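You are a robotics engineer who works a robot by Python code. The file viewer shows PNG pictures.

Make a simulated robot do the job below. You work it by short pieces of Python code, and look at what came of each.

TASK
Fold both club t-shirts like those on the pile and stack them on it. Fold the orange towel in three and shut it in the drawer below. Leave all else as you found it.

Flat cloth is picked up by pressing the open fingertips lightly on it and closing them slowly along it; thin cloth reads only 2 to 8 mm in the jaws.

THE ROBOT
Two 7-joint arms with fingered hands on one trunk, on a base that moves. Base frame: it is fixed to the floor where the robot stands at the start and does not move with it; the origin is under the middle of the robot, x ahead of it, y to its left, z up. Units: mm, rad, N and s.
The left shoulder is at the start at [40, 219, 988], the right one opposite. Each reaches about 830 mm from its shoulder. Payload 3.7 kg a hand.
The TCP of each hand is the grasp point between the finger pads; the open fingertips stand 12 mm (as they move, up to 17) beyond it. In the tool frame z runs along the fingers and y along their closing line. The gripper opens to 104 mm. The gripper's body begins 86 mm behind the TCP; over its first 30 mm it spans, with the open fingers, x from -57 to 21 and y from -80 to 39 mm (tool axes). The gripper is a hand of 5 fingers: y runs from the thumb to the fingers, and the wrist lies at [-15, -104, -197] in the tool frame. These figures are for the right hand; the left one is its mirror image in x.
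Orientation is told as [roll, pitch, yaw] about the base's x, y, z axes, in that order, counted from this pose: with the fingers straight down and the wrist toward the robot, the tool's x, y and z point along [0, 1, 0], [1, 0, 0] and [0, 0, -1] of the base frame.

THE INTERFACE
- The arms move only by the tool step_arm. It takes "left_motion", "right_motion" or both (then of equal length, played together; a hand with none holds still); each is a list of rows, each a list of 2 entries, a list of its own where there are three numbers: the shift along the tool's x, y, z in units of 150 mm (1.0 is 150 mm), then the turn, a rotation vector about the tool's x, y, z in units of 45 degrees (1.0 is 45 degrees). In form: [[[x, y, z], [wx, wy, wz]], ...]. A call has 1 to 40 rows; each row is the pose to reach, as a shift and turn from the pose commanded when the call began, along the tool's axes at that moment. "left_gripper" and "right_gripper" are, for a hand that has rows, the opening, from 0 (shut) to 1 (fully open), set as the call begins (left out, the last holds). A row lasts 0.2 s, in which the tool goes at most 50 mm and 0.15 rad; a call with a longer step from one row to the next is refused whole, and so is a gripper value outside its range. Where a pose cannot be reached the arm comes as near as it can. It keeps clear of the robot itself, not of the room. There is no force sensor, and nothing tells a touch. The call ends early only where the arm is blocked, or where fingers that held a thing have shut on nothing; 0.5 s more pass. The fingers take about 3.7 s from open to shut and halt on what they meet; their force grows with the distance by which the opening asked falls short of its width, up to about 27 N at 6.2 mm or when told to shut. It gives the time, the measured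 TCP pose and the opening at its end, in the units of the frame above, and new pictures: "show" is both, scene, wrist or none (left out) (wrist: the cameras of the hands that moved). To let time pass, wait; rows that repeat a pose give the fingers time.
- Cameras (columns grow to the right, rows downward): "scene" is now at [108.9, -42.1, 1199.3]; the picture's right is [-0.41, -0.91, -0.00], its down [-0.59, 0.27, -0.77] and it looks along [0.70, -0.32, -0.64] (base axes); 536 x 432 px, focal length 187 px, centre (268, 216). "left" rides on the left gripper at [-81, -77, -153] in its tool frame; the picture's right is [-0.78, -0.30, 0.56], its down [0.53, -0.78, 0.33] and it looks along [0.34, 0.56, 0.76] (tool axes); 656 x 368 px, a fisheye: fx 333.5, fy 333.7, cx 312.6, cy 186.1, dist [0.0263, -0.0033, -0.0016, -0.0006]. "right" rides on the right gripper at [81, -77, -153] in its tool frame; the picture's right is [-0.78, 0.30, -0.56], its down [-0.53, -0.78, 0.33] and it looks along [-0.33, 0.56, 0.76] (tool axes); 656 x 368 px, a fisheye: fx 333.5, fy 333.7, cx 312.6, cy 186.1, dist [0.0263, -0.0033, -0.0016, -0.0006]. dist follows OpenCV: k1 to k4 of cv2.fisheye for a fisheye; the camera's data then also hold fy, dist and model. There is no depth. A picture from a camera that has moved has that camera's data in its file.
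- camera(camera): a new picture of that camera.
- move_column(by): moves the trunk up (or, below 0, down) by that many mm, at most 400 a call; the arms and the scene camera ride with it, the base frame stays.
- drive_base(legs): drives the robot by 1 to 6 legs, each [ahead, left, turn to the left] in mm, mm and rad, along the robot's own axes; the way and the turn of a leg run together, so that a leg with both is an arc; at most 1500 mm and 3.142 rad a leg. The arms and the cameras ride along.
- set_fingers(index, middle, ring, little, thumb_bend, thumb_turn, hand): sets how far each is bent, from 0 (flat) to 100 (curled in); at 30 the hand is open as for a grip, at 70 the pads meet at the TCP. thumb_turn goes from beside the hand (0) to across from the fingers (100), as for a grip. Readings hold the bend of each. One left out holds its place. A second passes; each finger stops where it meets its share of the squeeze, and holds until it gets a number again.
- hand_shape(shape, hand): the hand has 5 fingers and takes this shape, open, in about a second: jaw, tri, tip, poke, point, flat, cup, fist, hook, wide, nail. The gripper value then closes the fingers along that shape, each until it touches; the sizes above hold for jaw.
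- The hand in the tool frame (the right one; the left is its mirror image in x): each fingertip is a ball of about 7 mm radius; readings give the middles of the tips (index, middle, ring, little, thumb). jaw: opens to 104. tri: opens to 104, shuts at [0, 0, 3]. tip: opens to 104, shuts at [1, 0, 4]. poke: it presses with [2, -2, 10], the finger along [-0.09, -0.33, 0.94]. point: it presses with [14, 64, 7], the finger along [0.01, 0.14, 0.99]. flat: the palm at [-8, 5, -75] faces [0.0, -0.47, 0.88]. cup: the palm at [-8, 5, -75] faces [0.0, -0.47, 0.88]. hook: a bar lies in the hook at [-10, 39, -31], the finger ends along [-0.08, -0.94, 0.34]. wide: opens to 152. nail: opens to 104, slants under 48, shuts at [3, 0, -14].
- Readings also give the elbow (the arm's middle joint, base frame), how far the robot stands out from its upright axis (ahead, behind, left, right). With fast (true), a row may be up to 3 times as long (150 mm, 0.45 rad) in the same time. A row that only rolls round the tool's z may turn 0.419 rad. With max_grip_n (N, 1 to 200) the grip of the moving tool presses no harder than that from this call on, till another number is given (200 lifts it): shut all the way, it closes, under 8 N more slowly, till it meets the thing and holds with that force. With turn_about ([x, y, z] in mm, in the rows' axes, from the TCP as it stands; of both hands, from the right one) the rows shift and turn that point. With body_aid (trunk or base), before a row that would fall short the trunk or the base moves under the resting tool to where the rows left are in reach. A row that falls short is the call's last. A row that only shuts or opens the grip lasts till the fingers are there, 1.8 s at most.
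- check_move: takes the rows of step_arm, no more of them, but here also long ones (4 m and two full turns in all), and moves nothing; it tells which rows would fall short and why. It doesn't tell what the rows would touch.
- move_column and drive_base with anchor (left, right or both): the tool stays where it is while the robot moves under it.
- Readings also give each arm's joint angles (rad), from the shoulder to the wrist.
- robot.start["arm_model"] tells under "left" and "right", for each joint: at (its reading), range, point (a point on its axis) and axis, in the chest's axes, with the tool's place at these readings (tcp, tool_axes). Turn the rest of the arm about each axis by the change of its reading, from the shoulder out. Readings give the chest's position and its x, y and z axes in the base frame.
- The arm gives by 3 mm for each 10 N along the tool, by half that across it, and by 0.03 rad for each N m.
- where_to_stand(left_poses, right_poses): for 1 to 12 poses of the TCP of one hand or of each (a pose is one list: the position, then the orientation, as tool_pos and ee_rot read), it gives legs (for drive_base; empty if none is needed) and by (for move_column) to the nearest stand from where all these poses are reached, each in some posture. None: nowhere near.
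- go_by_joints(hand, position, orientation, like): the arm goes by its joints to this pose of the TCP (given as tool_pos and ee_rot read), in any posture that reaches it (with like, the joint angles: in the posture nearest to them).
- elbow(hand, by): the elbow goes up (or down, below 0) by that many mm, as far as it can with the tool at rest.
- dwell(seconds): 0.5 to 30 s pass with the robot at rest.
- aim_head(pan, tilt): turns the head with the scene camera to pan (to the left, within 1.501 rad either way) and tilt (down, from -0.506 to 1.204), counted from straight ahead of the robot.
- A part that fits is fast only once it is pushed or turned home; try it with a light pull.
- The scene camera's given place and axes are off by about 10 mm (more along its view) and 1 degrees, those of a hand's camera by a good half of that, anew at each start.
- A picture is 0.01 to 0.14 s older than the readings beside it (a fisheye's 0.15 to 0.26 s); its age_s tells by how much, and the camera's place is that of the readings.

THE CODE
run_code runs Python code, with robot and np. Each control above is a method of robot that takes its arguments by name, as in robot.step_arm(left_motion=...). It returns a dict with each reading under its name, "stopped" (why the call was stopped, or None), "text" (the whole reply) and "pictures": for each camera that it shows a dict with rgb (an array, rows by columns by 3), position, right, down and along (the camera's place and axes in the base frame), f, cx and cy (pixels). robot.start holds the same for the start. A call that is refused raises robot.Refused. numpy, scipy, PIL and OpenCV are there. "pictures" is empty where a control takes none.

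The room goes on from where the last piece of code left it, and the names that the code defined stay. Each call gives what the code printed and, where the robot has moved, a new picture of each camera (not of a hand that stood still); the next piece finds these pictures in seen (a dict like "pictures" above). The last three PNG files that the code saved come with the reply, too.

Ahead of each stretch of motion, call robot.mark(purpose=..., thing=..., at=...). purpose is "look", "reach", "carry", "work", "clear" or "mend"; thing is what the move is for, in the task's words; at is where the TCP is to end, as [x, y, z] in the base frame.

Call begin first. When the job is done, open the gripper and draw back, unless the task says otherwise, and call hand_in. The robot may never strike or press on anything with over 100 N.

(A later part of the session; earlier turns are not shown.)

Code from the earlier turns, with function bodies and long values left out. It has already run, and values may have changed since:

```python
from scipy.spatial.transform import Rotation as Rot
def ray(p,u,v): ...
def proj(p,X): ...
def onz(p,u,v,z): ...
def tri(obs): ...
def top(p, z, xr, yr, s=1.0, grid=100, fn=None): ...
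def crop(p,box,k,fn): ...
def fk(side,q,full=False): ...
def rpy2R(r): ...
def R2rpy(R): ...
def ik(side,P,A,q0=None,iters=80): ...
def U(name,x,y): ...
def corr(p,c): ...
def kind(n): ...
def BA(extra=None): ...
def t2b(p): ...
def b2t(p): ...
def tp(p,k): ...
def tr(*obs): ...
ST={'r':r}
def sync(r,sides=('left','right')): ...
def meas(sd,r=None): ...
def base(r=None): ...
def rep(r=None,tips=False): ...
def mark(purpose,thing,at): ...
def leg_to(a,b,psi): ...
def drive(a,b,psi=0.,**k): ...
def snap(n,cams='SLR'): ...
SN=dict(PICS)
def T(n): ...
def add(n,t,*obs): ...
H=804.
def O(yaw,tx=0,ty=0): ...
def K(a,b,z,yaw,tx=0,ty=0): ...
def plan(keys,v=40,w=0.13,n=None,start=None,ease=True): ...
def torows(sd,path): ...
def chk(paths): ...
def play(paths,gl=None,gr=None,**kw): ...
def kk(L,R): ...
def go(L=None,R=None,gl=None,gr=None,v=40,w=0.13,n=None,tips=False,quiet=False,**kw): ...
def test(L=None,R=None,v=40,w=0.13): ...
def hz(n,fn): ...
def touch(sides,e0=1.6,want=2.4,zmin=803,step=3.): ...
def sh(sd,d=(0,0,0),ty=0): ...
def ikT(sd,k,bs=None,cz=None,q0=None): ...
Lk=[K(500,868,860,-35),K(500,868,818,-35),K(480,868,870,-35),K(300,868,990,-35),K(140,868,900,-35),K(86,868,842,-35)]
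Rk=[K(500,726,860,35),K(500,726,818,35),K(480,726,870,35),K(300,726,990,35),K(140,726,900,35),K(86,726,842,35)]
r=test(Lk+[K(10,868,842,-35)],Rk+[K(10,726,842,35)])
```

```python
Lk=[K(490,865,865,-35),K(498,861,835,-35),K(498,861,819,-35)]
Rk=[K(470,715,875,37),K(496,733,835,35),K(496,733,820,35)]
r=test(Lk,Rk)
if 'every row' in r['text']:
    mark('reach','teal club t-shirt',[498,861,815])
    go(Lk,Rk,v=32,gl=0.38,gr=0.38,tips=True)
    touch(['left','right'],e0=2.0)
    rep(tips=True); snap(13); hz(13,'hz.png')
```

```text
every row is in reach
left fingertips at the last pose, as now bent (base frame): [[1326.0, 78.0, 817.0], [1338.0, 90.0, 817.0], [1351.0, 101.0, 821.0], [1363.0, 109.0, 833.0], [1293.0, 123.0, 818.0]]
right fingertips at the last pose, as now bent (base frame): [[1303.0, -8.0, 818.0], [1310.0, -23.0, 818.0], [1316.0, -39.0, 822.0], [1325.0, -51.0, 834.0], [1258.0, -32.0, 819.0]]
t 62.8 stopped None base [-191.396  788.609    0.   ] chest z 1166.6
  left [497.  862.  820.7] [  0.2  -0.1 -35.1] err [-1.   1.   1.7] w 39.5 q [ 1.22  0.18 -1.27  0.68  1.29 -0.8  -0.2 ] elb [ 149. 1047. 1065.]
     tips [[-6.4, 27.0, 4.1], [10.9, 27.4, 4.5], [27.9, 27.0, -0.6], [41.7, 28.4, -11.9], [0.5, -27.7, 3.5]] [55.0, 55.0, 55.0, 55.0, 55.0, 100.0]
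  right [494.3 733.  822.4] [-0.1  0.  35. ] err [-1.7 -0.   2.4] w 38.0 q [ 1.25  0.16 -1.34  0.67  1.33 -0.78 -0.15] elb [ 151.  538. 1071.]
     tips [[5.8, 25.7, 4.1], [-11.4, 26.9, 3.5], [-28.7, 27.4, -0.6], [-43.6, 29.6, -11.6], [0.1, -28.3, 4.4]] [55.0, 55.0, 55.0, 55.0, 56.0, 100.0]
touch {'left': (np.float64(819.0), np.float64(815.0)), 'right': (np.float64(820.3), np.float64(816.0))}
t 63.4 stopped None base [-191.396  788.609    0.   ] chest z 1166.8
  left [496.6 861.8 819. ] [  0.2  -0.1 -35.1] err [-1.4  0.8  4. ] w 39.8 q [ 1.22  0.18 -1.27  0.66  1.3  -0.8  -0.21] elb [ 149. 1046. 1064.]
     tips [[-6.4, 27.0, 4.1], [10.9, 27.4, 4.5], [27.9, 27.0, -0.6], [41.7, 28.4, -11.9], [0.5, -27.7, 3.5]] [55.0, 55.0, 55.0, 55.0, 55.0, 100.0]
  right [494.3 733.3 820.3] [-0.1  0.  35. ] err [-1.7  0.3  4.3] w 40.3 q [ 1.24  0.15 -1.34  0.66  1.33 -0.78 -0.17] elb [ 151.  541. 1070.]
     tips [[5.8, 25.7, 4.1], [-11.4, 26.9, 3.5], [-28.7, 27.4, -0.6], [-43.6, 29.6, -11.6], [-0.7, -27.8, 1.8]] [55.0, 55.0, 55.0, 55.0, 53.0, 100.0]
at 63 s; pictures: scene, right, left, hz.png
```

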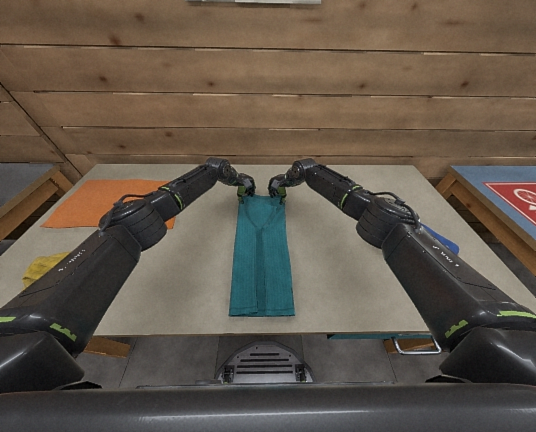

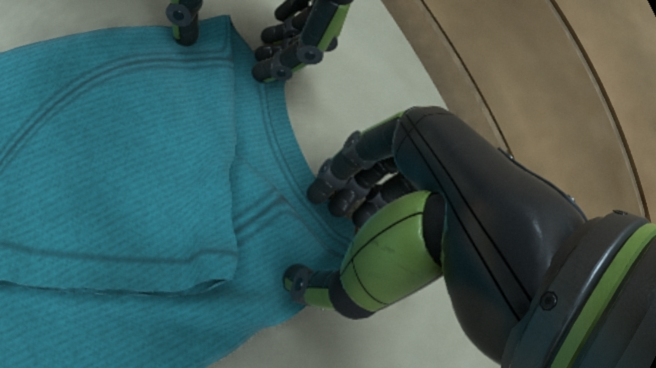

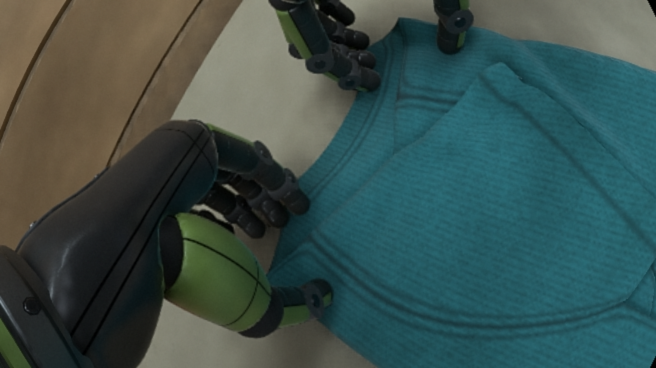

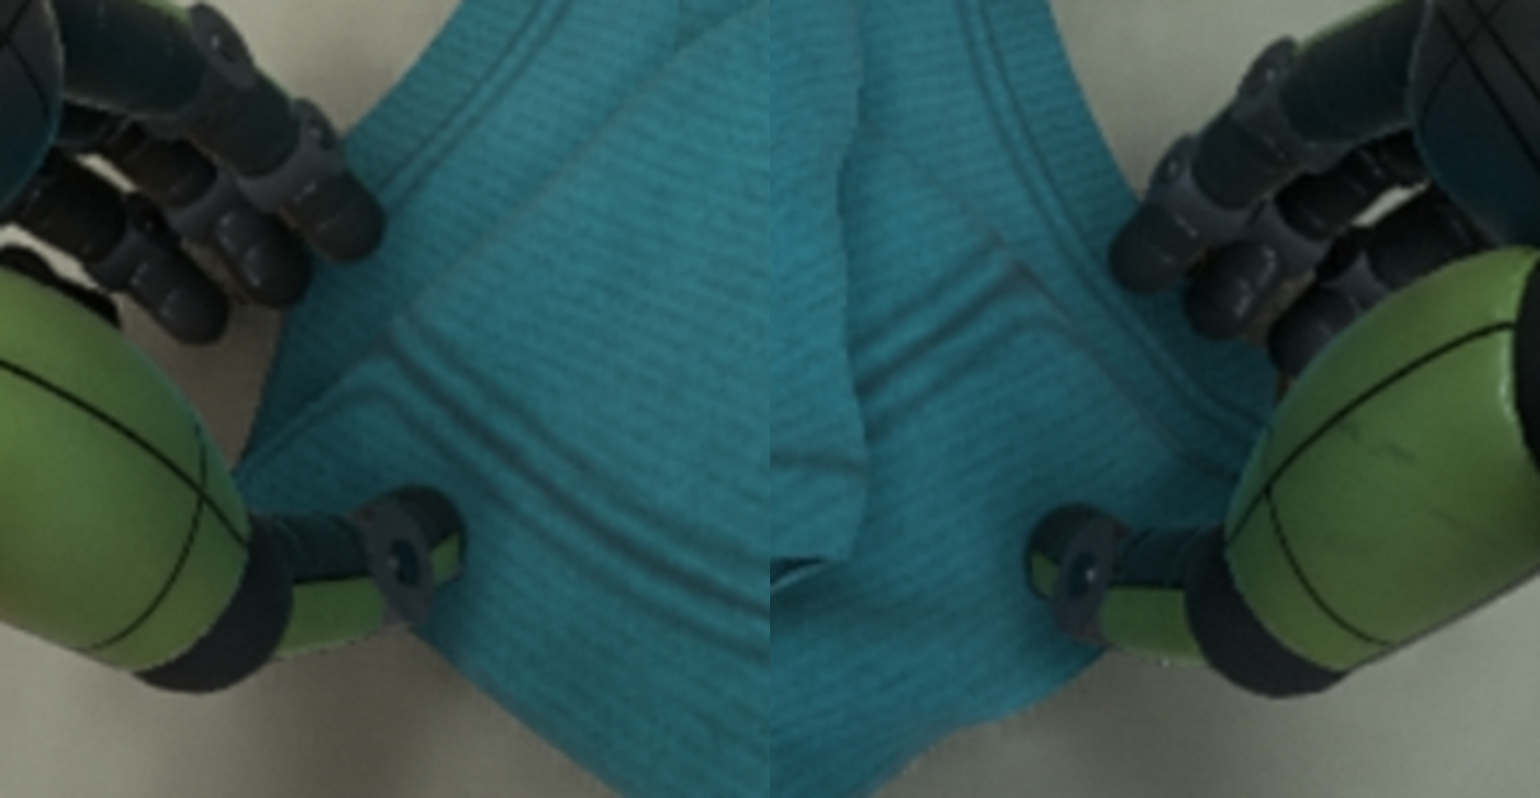

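```python
mark('work','teal club t-shirt',[484,860,813])
go(L=[sh('left',(-14,-2,-2))],R=[sh('right',(-14,2,-2))],n=8,gl=0,gr=0,tips=True)
snap(14); hz(14,'hz0.png')
mark('work','teal club t-shirt',[335,861,947])
go(L=[K(470,860,850,-35),K(410,861,915,-35),K(335,861,947,-35)],R=[K(468,734,850,35),K(408,733,915,35),K(333,733,947,35)],v=28,tips=True)
snap(15); hz(15,'hz.png')
```

```text
t 67.3 stopped None base [-191.396  788.609    0.   ] chest z 1167.6
  left [484.2 858.9 819. ] [  0.2  -0.4 -35.1] err [ 0.2 -0.1  6. ] w 0.0 q [ 1.22  0.24 -1.34  0.8   1.28 -0.78 -0.1 ] elb [ 146. 1064. 1064.]
     tips [[-6.8, 2.7, 4.1], [9.4, 2.3, 3.7], [28.4, 0.7, 1.1], [43.9, 1.7, -12.2], [-0.1, -9.0, 4.0]] [69.0, 71.0, 72.0, 72.0, 70.0, 100.0]
  right [481.5 735.8 820. ] [-0.1 -0.3 35. ] err [-0.5  0.8  6. ] w 0.0 q [ 1.23  0.21 -1.36  0.79  1.27 -0.78 -0.06] elb [ 147.  523. 1067.]
     tips [[6.1, 2.5, 4.3], [-13.1, -0.2, 3.2], [-28.2, -0.1, 0.5], [-43.1, 2.1, -12.0], [-0.7, -10.0, 2.9]] [71.0, 72.0, 72.0, 72.0, 68.0, 100.0]
t 69.8 stopped None base [-191.396  788.609    0.   ] chest z 1167.2
  left [332.7 862.4 948.4] [  0.3  -0.1 -35.1] err [-2.3  1.4  1.4] w 0.0 q [ 1.35  0.66 -1.34  1.81  1.08 -1.14  0.56] elb [ 108. 1187. 1114.]
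     tips [[-6.8, 2.7, 4.1], [9.4, 2.3, 3.7], [28.4, 0.7, 1.1], [43.9, 1.7, -12.2], [-0.1, -9.0, 4.0]] [69.0, 71.0, 72.0, 72.0, 70.0, 100.0]
  right [330.3 733.7 948.9] [-0.3  0.  34.8] err [-2.7  0.7  1.9] w 0.0 q [ 1.39  0.62 -1.4   1.8   1.08 -1.12  0.62] elb [ 115.  402. 1123.]
     tips [[6.1, 2.5, 4.3], [-13.1, -0.2, 3.2], [-28.2, -0.1, 0.5], [-43.1, 2.1, -12.0], [0.1, -9.9, 2.8]] [70.0, 72.0, 72.0, 72.0, 68.0, 100.0]
at 70 s; pictures: scene, right, left, hz0.png, hz.png
```

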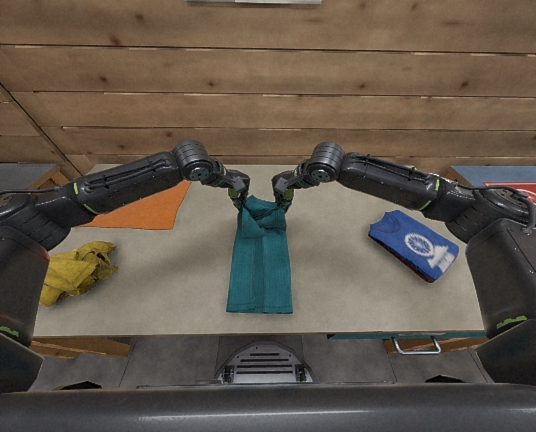

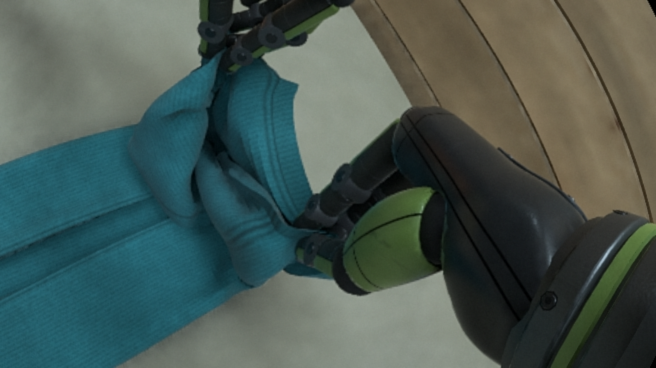

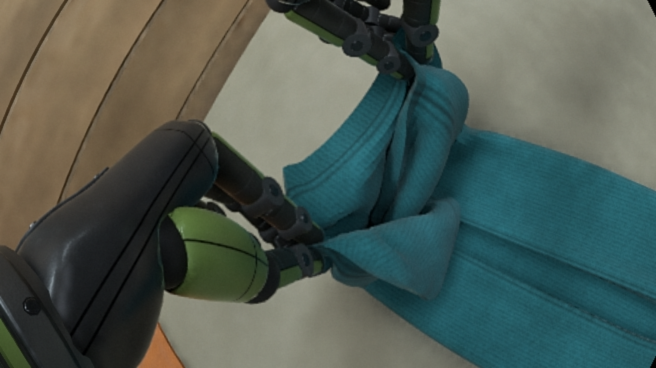

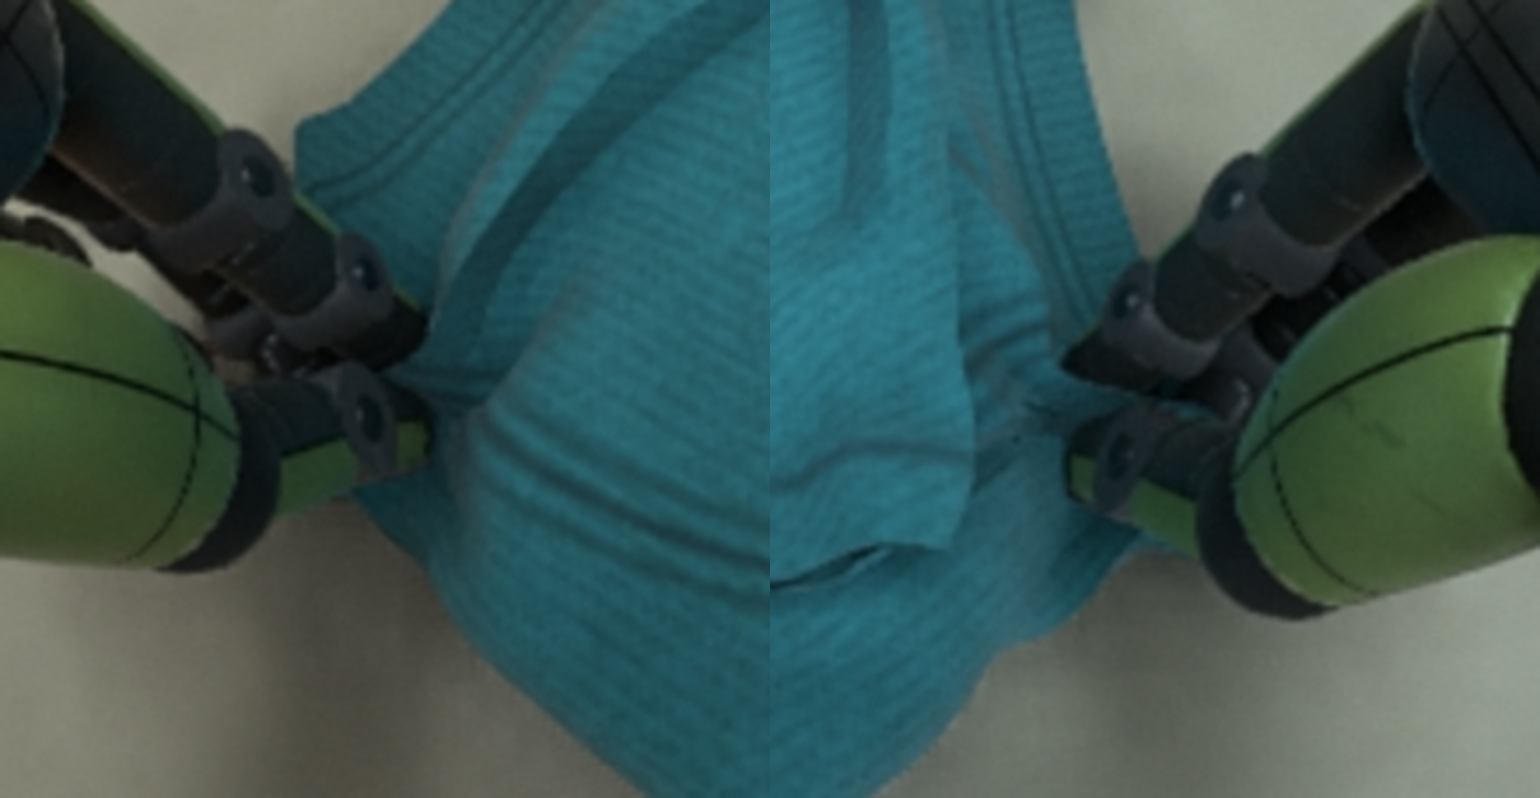

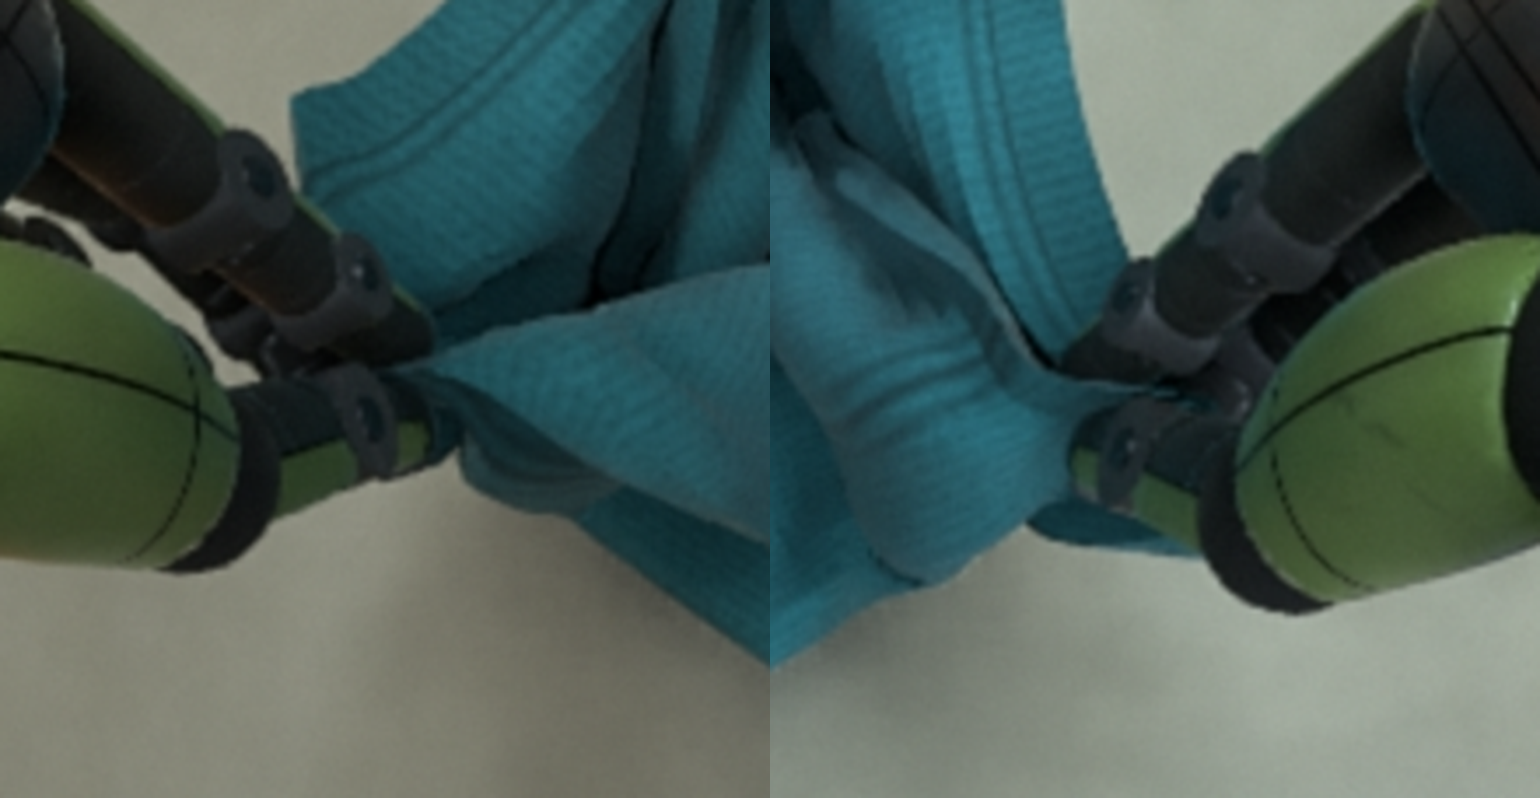

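```python
crop(SN['S15'],(190,150,340,330),6,'z1.png'); crop(SN['R15'],(60,0,400,330),3,'z2.png'); crop(SN['L15'],(230,0,570,368),3,'z3.png')
print('collar tipL',tri([(T('L15'),283,167),(T('R15'),298,84)]))
print(onz(T('S15'),226.5,312,H),onz(T('S15'),292.5,313.5,H))
```

```text
collar tipL (array([373.8, 826.2, 946.9]), [0.2, 0.2])
[ 54.87162135 889.58468812 804.        ] [ 49.34894958 710.30666323 804.        ]
at 70 s; pictures: z1.png, z2.png, z3.png
```

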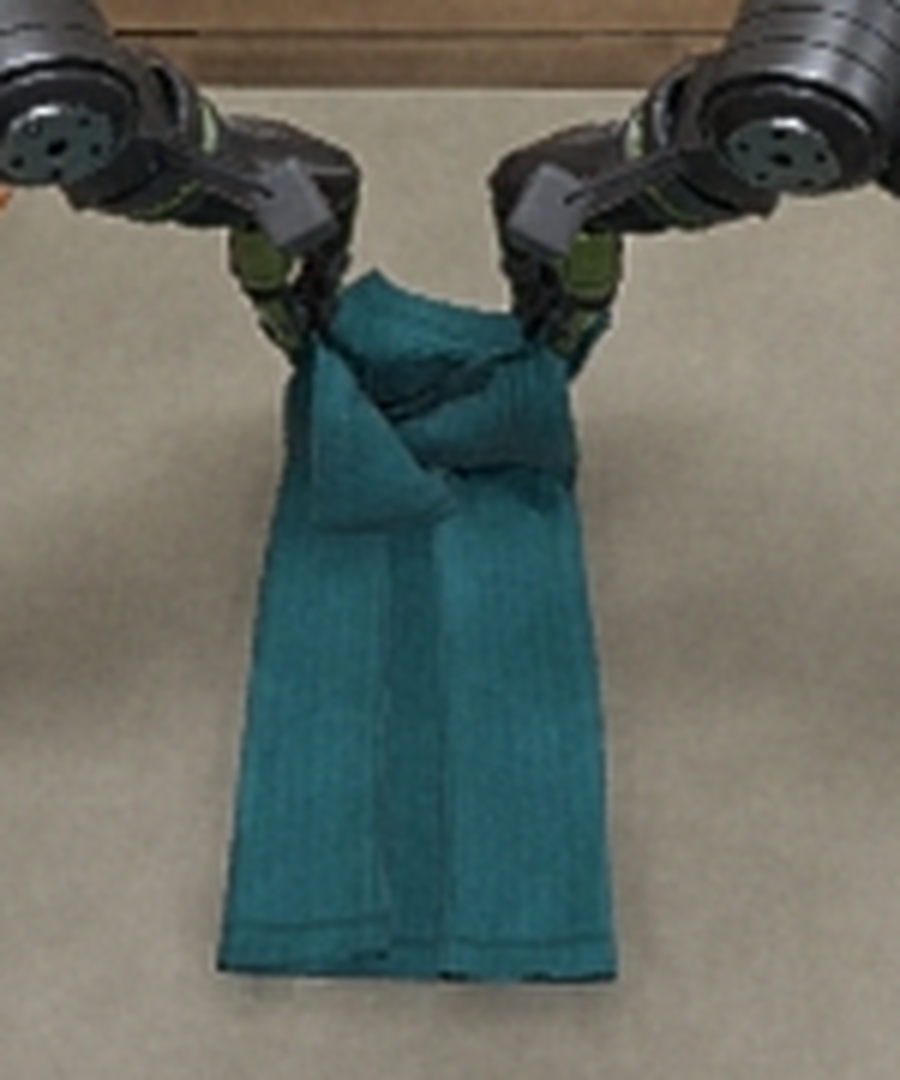

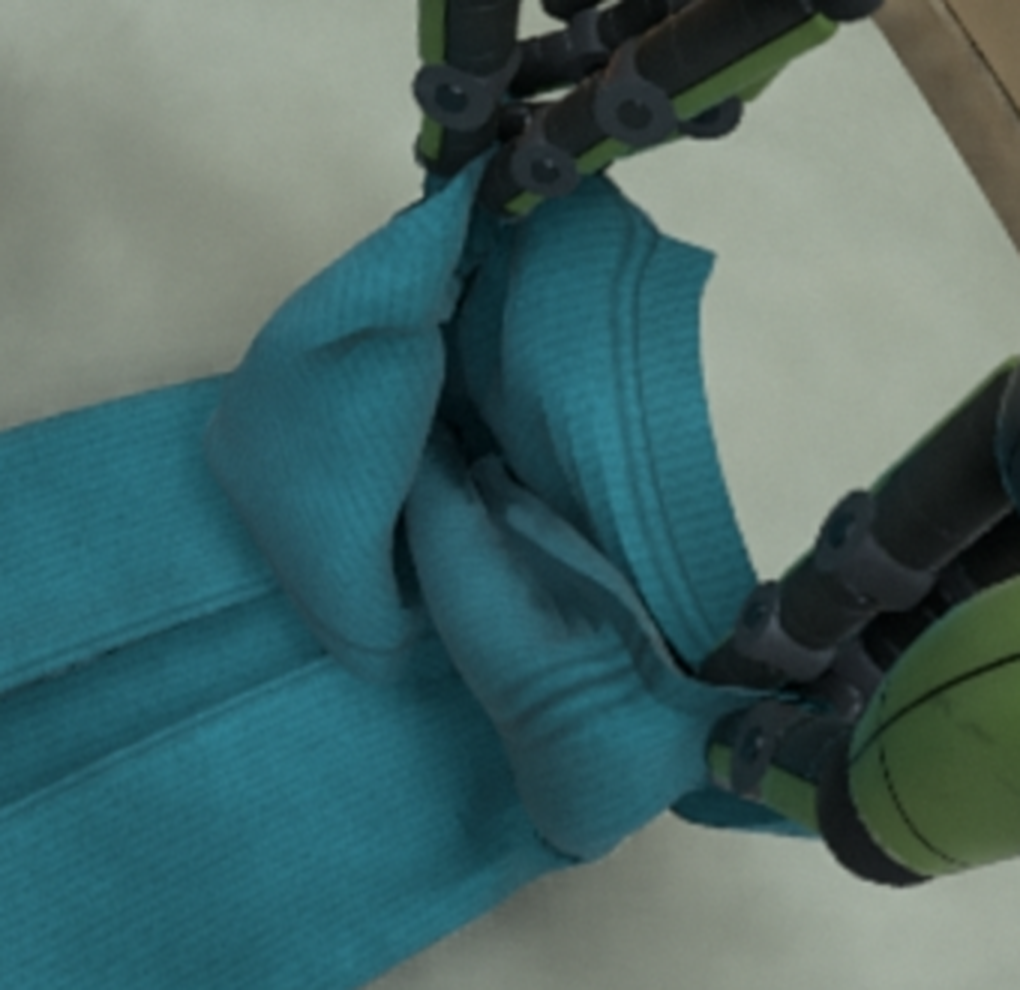

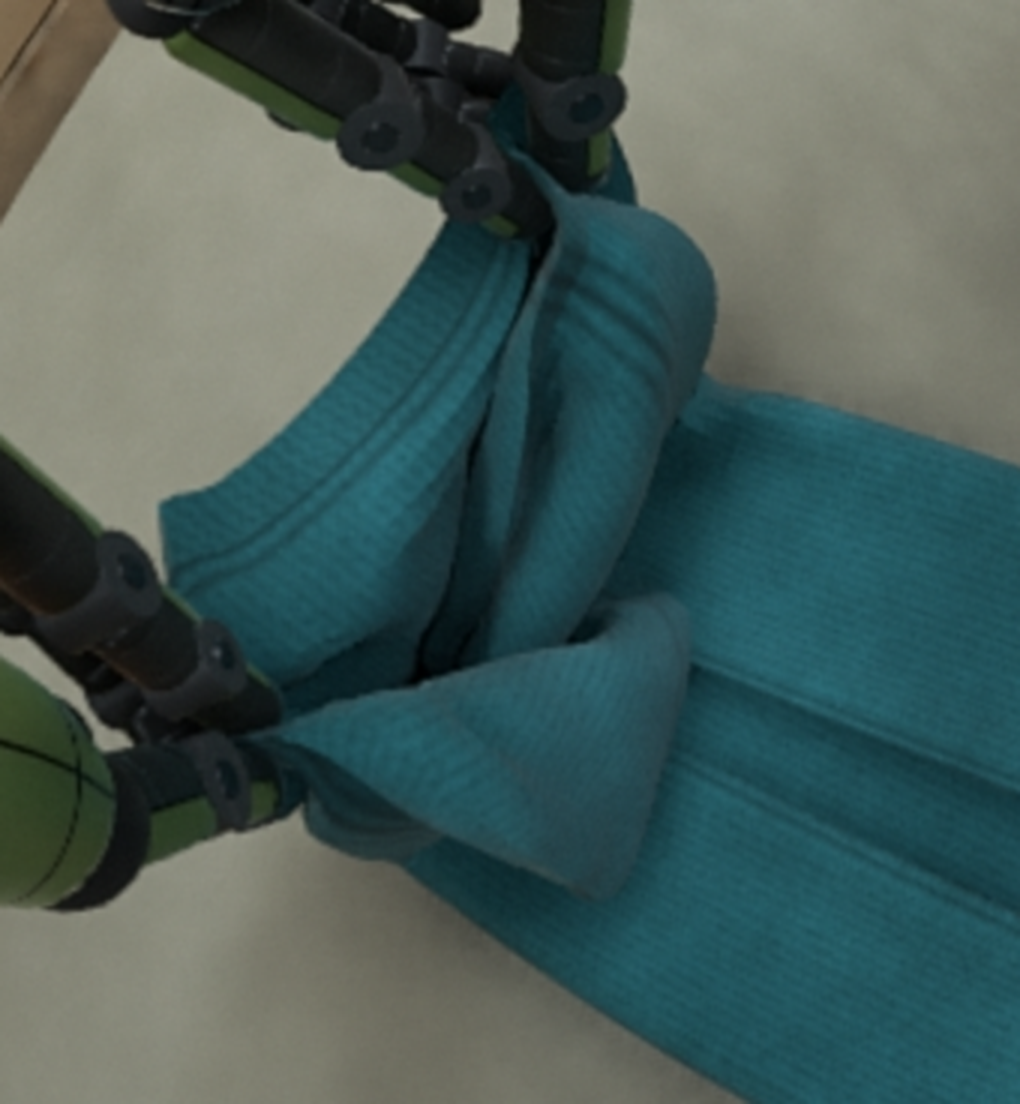

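```python
mark('work','teal club t-shirt',[85,864,845])
drive(-315,790)
Lk=[K(140,864,915,-35),K(100,865,872,-35,0,-8),K(84,865,845,-35,0,-12)]
Rk=[K(138,735,915,35),K(98,735,872,35,0,-8),K(82,735,845,35,0,-12)]
r=test(Lk,Rk)
if 'every row' in r['text']:
    go(Lk,Rk,v=22)
    snap(16); crop(SN['S16'],(190,170,340,310),7,'z1.png')
    top(T('S16'),H+15,(-50,400),(600,1000),2,grid=50,fn='teal.png')
```

```text
t 72.0 stopped None base [-311.25   791.364   -0.002] chest z 1167.1
  left [209.  864.  948.8] [  0.3  -0.1 -35.1] err [0. 0. 0.] w 0.0 q [ 1.35  0.66 -1.34  1.81  1.08 -1.14  0.56] elb [ -16. 1189. 1114.]
  right [206.5 734.9 949.3] [-0.3 -0.1 34.8] err [0. 0. 0.] w 0.0 q [ 1.39  0.62 -1.4   1.8   1.08 -1.12  0.62] elb [  -8.  404. 1123.]
every row is in reach
left fingertips at the last pose, as now bent (base frame): [[909.0, 189.0, 840.0], [920.0, 201.0, 842.0], [932.0, 215.0, 847.0], [941.0, 224.0, 862.0], [906.0, 203.0, 839.0]]
right fingertips at the last pose, as now bent (base frame): [[881.0, 76.0, 840.0], [886.0, 58.0, 843.0], [891.0, 44.0, 848.0], [896.0, 32.0, 862.0], [872.0, 66.0, 840.0]]
t 75.3 stopped None base [-311.152  791.386   -0.002] chest z 1167.0
  left [ 83.7 865.  844.8] [  6.9  -9.6 -35.4] err [-0.3  0.  -0.2] w 0.0 q [ 0.96  0.81 -1.49  2.29  0.28 -1.15  0.98] elb [ -81. 1226. 1035.]
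  right [ 83.3 734.9 844.9] [-6.9 -9.8 35.6] err [ 1.3 -0.1 -0.1] w 0.0 q [ 1.04  0.74 -1.59  2.27  0.27 -1.17  1.06] elb [ -61.  371. 1043.]
at 75 s; pictures: scene, right, left, z1.png, teal.png
```

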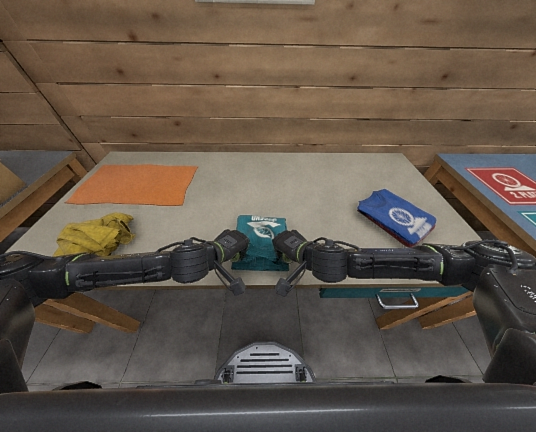

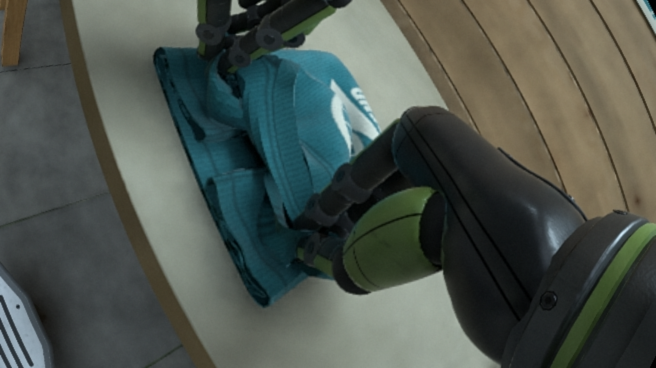

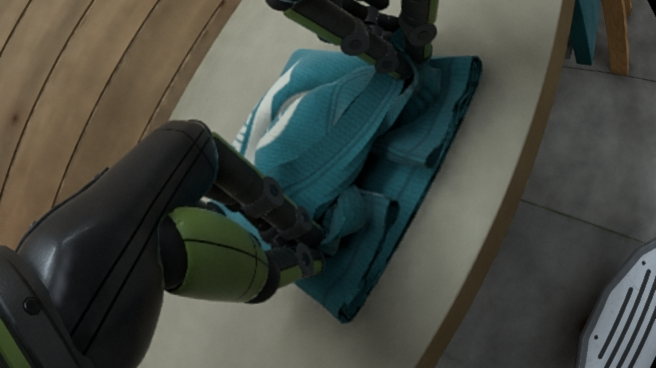

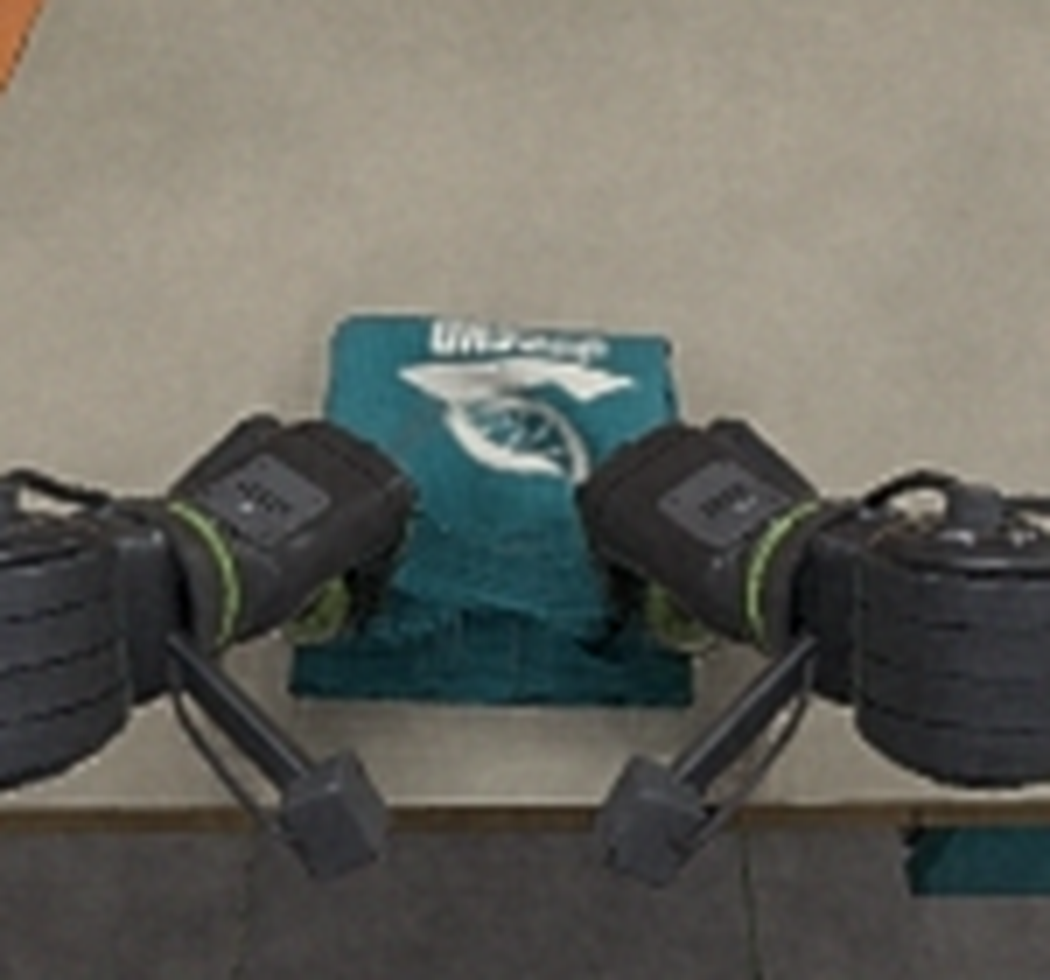

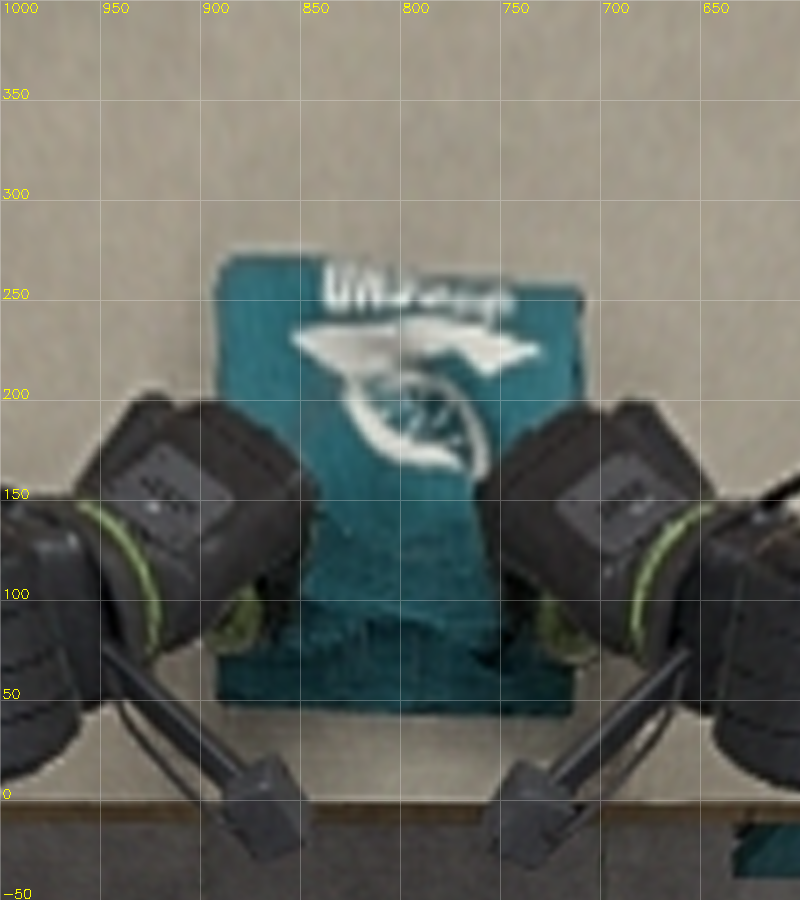

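```python
Lk=[K(64,868,844,-35,0,0),K(35,870,840,-35,0,5),K(5,872,842,-35,0,8),K(10,930,900,-45,0,0),K(60,1010,930,-50)]
Rk=[K(62,732,844,35,0,0),K(35,730,840,35,0,5),K(5,728,842,35,0,8),K(10,670,900,45,0,0),K(60,590,930,50)]
r=test(Lk,Rk)
if 'every row' in r['text']:
    mark('clear','teal club t-shirt',[60,1010,930])
    go(Lk[:1],Rk[:1],gl=0.38,gr=0.38,n=7,quiet=True)
    go(Lk[1:],Rk[1:],v=25)
    snap(17); crop(SN['S17'],(190,170,340,310),7,'z1.png')
    top(T('S17'),H+15,(-50,400),(600,1000),2,grid=50,fn='teal.png')
```

```text
every row is in reach
left fingertips at the last pose, as now bent (base frame): [[915.0, 336.0, 926.0], [928.0, 345.0, 926.0], [944.0, 356.0, 929.0], [959.0, 361.0, 942.0], [915.0, 350.0, 926.0]]
right fingertips at the last pose, as now bent (base frame): [[826.0, -60.0, 926.0], [835.0, -77.0, 927.0], [844.0, -89.0, 930.0], [855.0, -100.0, 942.0], [820.0, -72.0, 927.0]]
t 80.1 stopped None base [-311.152  791.386   -0.002] chest z 1166.6
  left [  60.  1009.9  930.2] [ -0.   -0.1 -50. ] err [ 0.  -0.1  0.2] w 39.8 q [ 1.23  1.37 -1.35  2.28  1.42 -0.88  0.04] elb [-194. 1317. 1144.]
  right [ 61.5 589.9 929.8] [ 0.4  0.  49.9] err [ 1.5 -0.1 -0.2] w 39.5 q [ 1.34  1.31 -1.47  2.28  1.38 -0.87  0.13] elb [-177.  270. 1146.]
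at 80 s; pictures: scene, right, left, z1.png, teal.png
```

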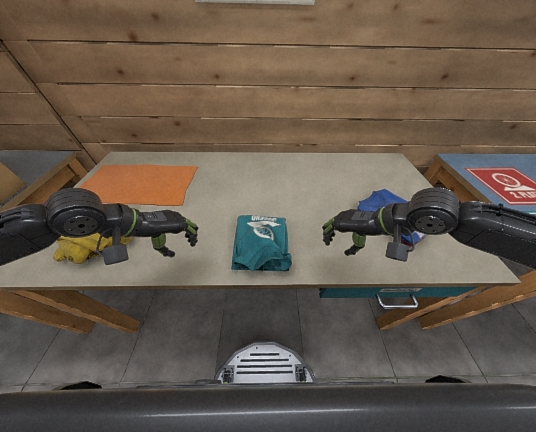

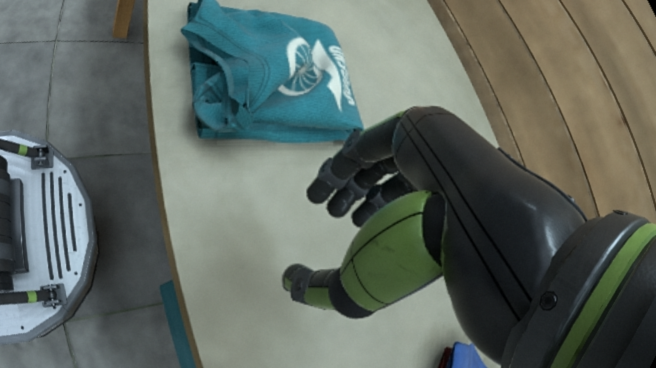

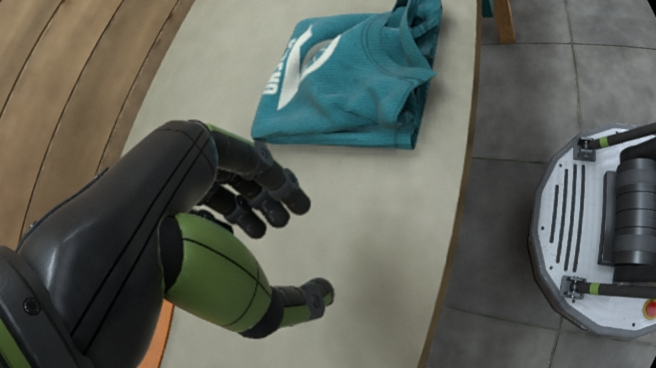

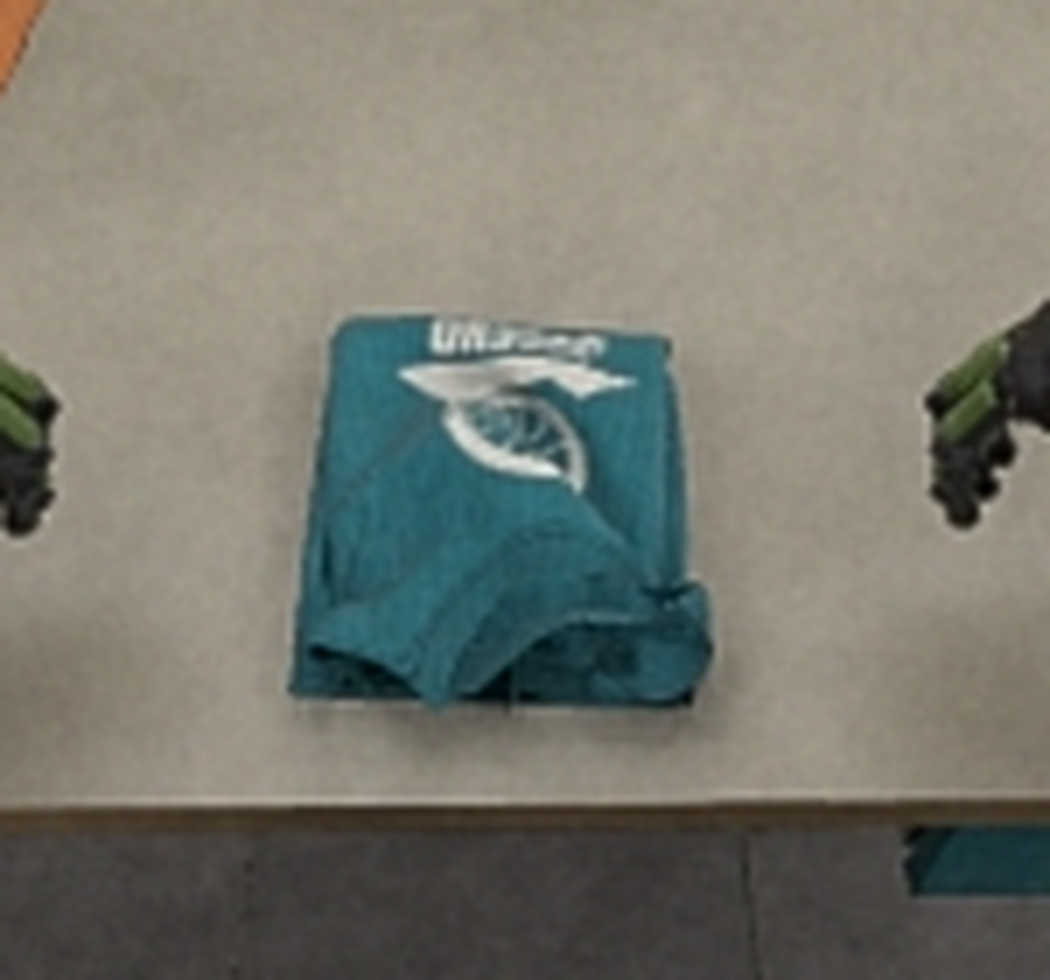

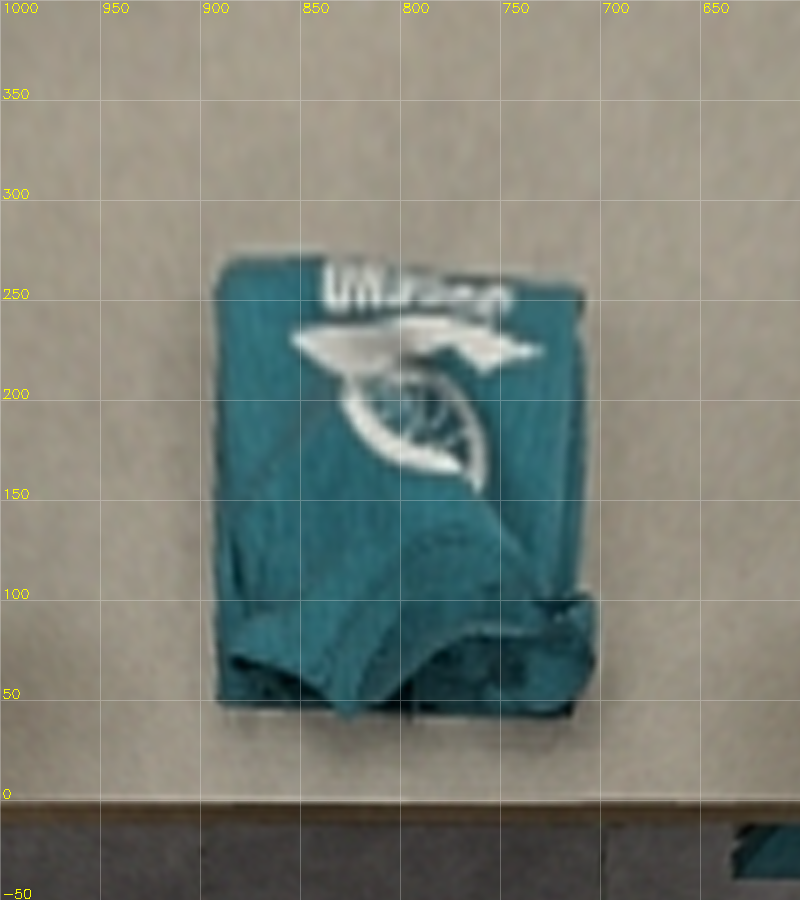

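```python
crop(SN['R17'],(165,0,380,155),6,'z2.png'); crop(SN['L17'],(240,0,460,160),6,'z3.png')
```

```text
at 80 s; pictures: z2.png, z3.png
```

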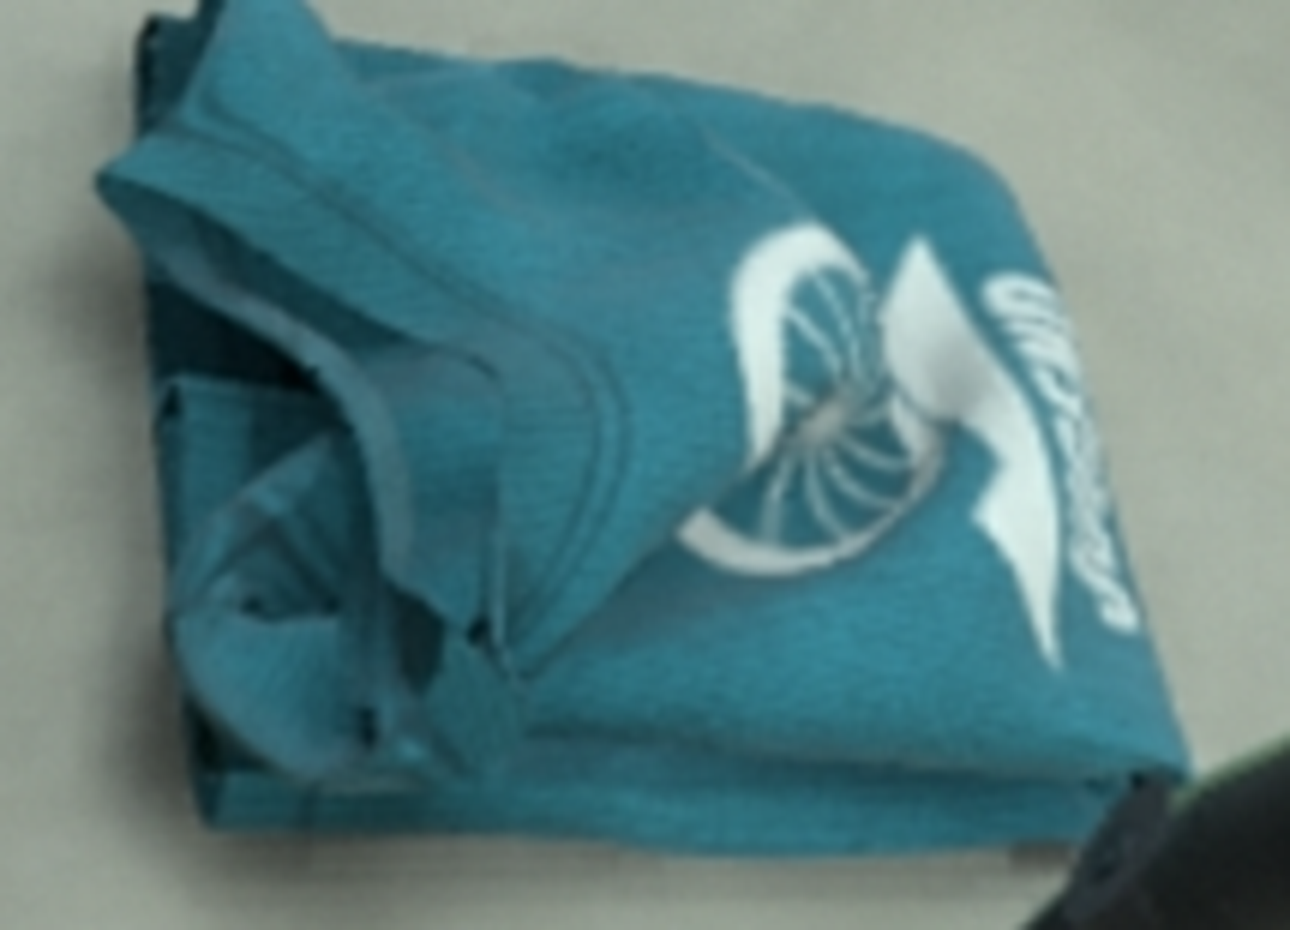

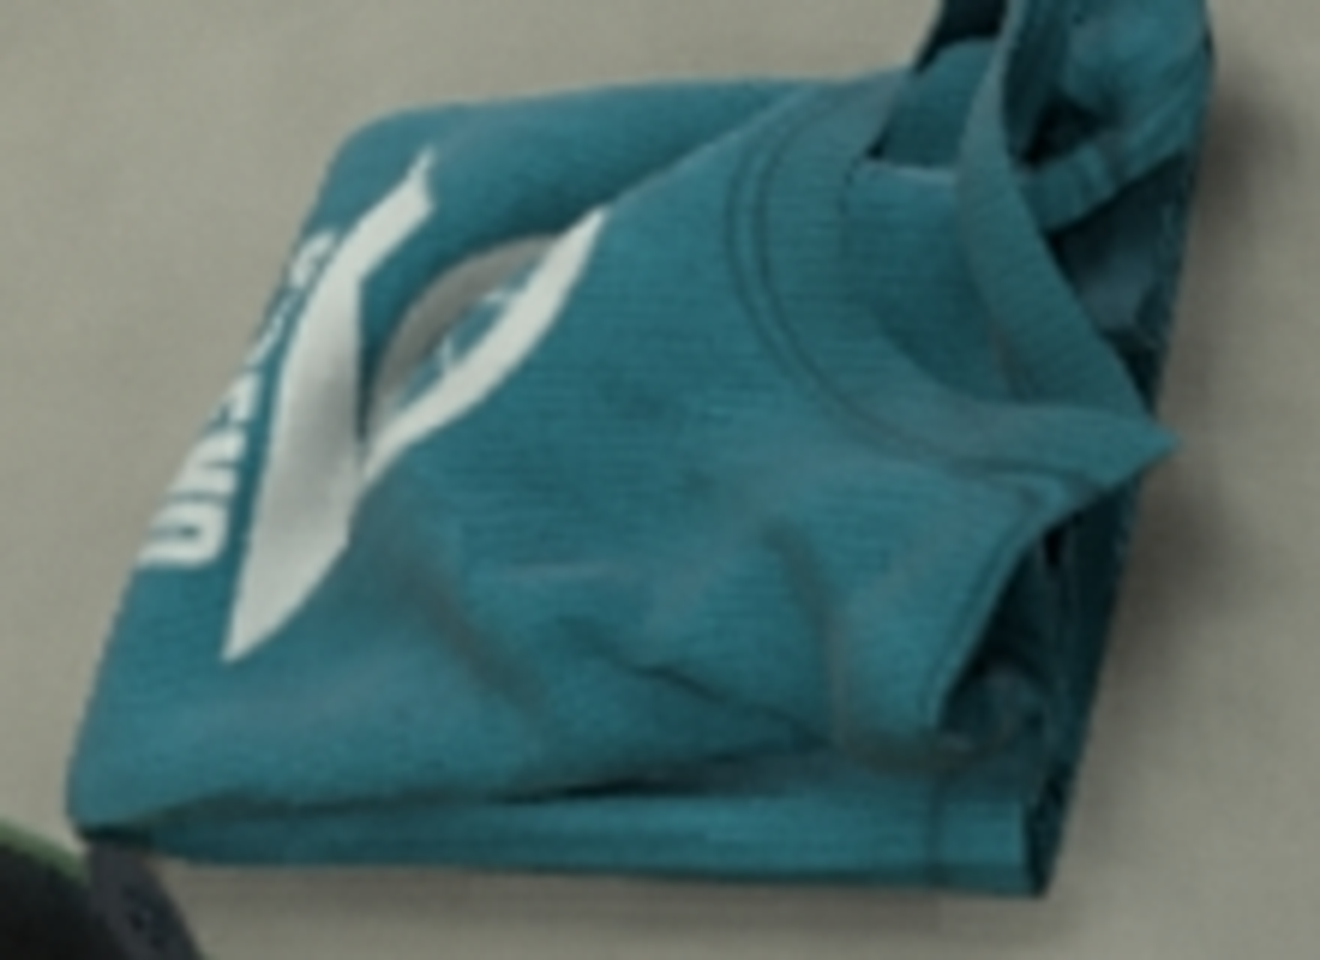

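```python
def Rz_(x,y): return (T('R17'),165+(x+.5)/6-.5,(y+.5)/6-.5)
def Lz_(x,y): return (T('L17'),240+(x+.5)/6-.5,(y+.5)/6-.5)
def Sz_(x,y): return (T('S17'),190+(x+.5)/7-.5,170+(y+.5)/7-.5)
print('left collar tip',tri([Rz_(98,180),Lz_(1180,440),Sz_(432,708)]))
print('left shoulder',tri([Lz_(935,730),Sz_(310,650)]))
print('wheel kink',tri([Rz_(680,535),Lz_(605,208),Sz_(582,490)]))
print('banner L',tri([Rz_(920,237),Lz_(226,660),Sz_(398,373)]))
print('banner R',tri([Rz_(1055,670),Lz_(432,150),Sz_(635,381)]))
print('right collar tip',tri([Rz_(490,635),Sz_(655,595)]))
print('right flap near',tri([Rz_(170,620),Sz_(690,695)]))
print('right shoulder',tri([Rz_(480,785),Sz_(700,582)]))
print('collar front',tri([Rz_(495,375),Lz_(865,165)]))
print('hemR',tri([Rz_(205,825),Sz_(692,707)]),'hemL',tri([Rz_(145,20),Lz_(1045,895),Sz_(290,694)]))
print('foldL',tri([Lz_(68,800),Sz_(335,322)]),'foldR',tri([Rz_(1190,770),Sz_(668,340)]))
```

```text
left collar tip (array([ 38.9, 827.1, 826.6]), [1.4, 2.4, 1.1])
left shoulder (array([ 66.6, 882.2, 832.5]), [3.6, 3.6])
wheel kink (array([151.4, 761.7, 827.9]), [11.2, 13.0, 2.7])
banner L (array([232.8, 855.6, 820.8]), [1.3, 4.0, 2.7])
banner R (array([215.7, 731.4, 832.3]), [1.2, 2.4, 1.6])
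right collar tip (array([ 88.5, 728.6, 835.8]), [1.4, 1.4])
right flap near (array([ 30.9, 719.3, 852.5]), [0.4, 0.4])
right shoulder (array([ 91.6, 707. , 829.6]), [4.8, 4.8])
collar front (array([ 97.3, 775.1, 845.1]), [1.0, 1.0])
hemR (array([ 49.4, 712.2, 803. ]), [0.7, 0.7]) hemL (array([ 58. , 894.8, 804.3]), [0.7, 2.0, 2.5])
foldL (array([259.9, 890.5, 829.2]), [1.4, 1.4]) foldR (array([243.4, 710.9, 831.5]), [0.3, 0.3])
at 80 s; pictures: none, as the robot has not moved
```

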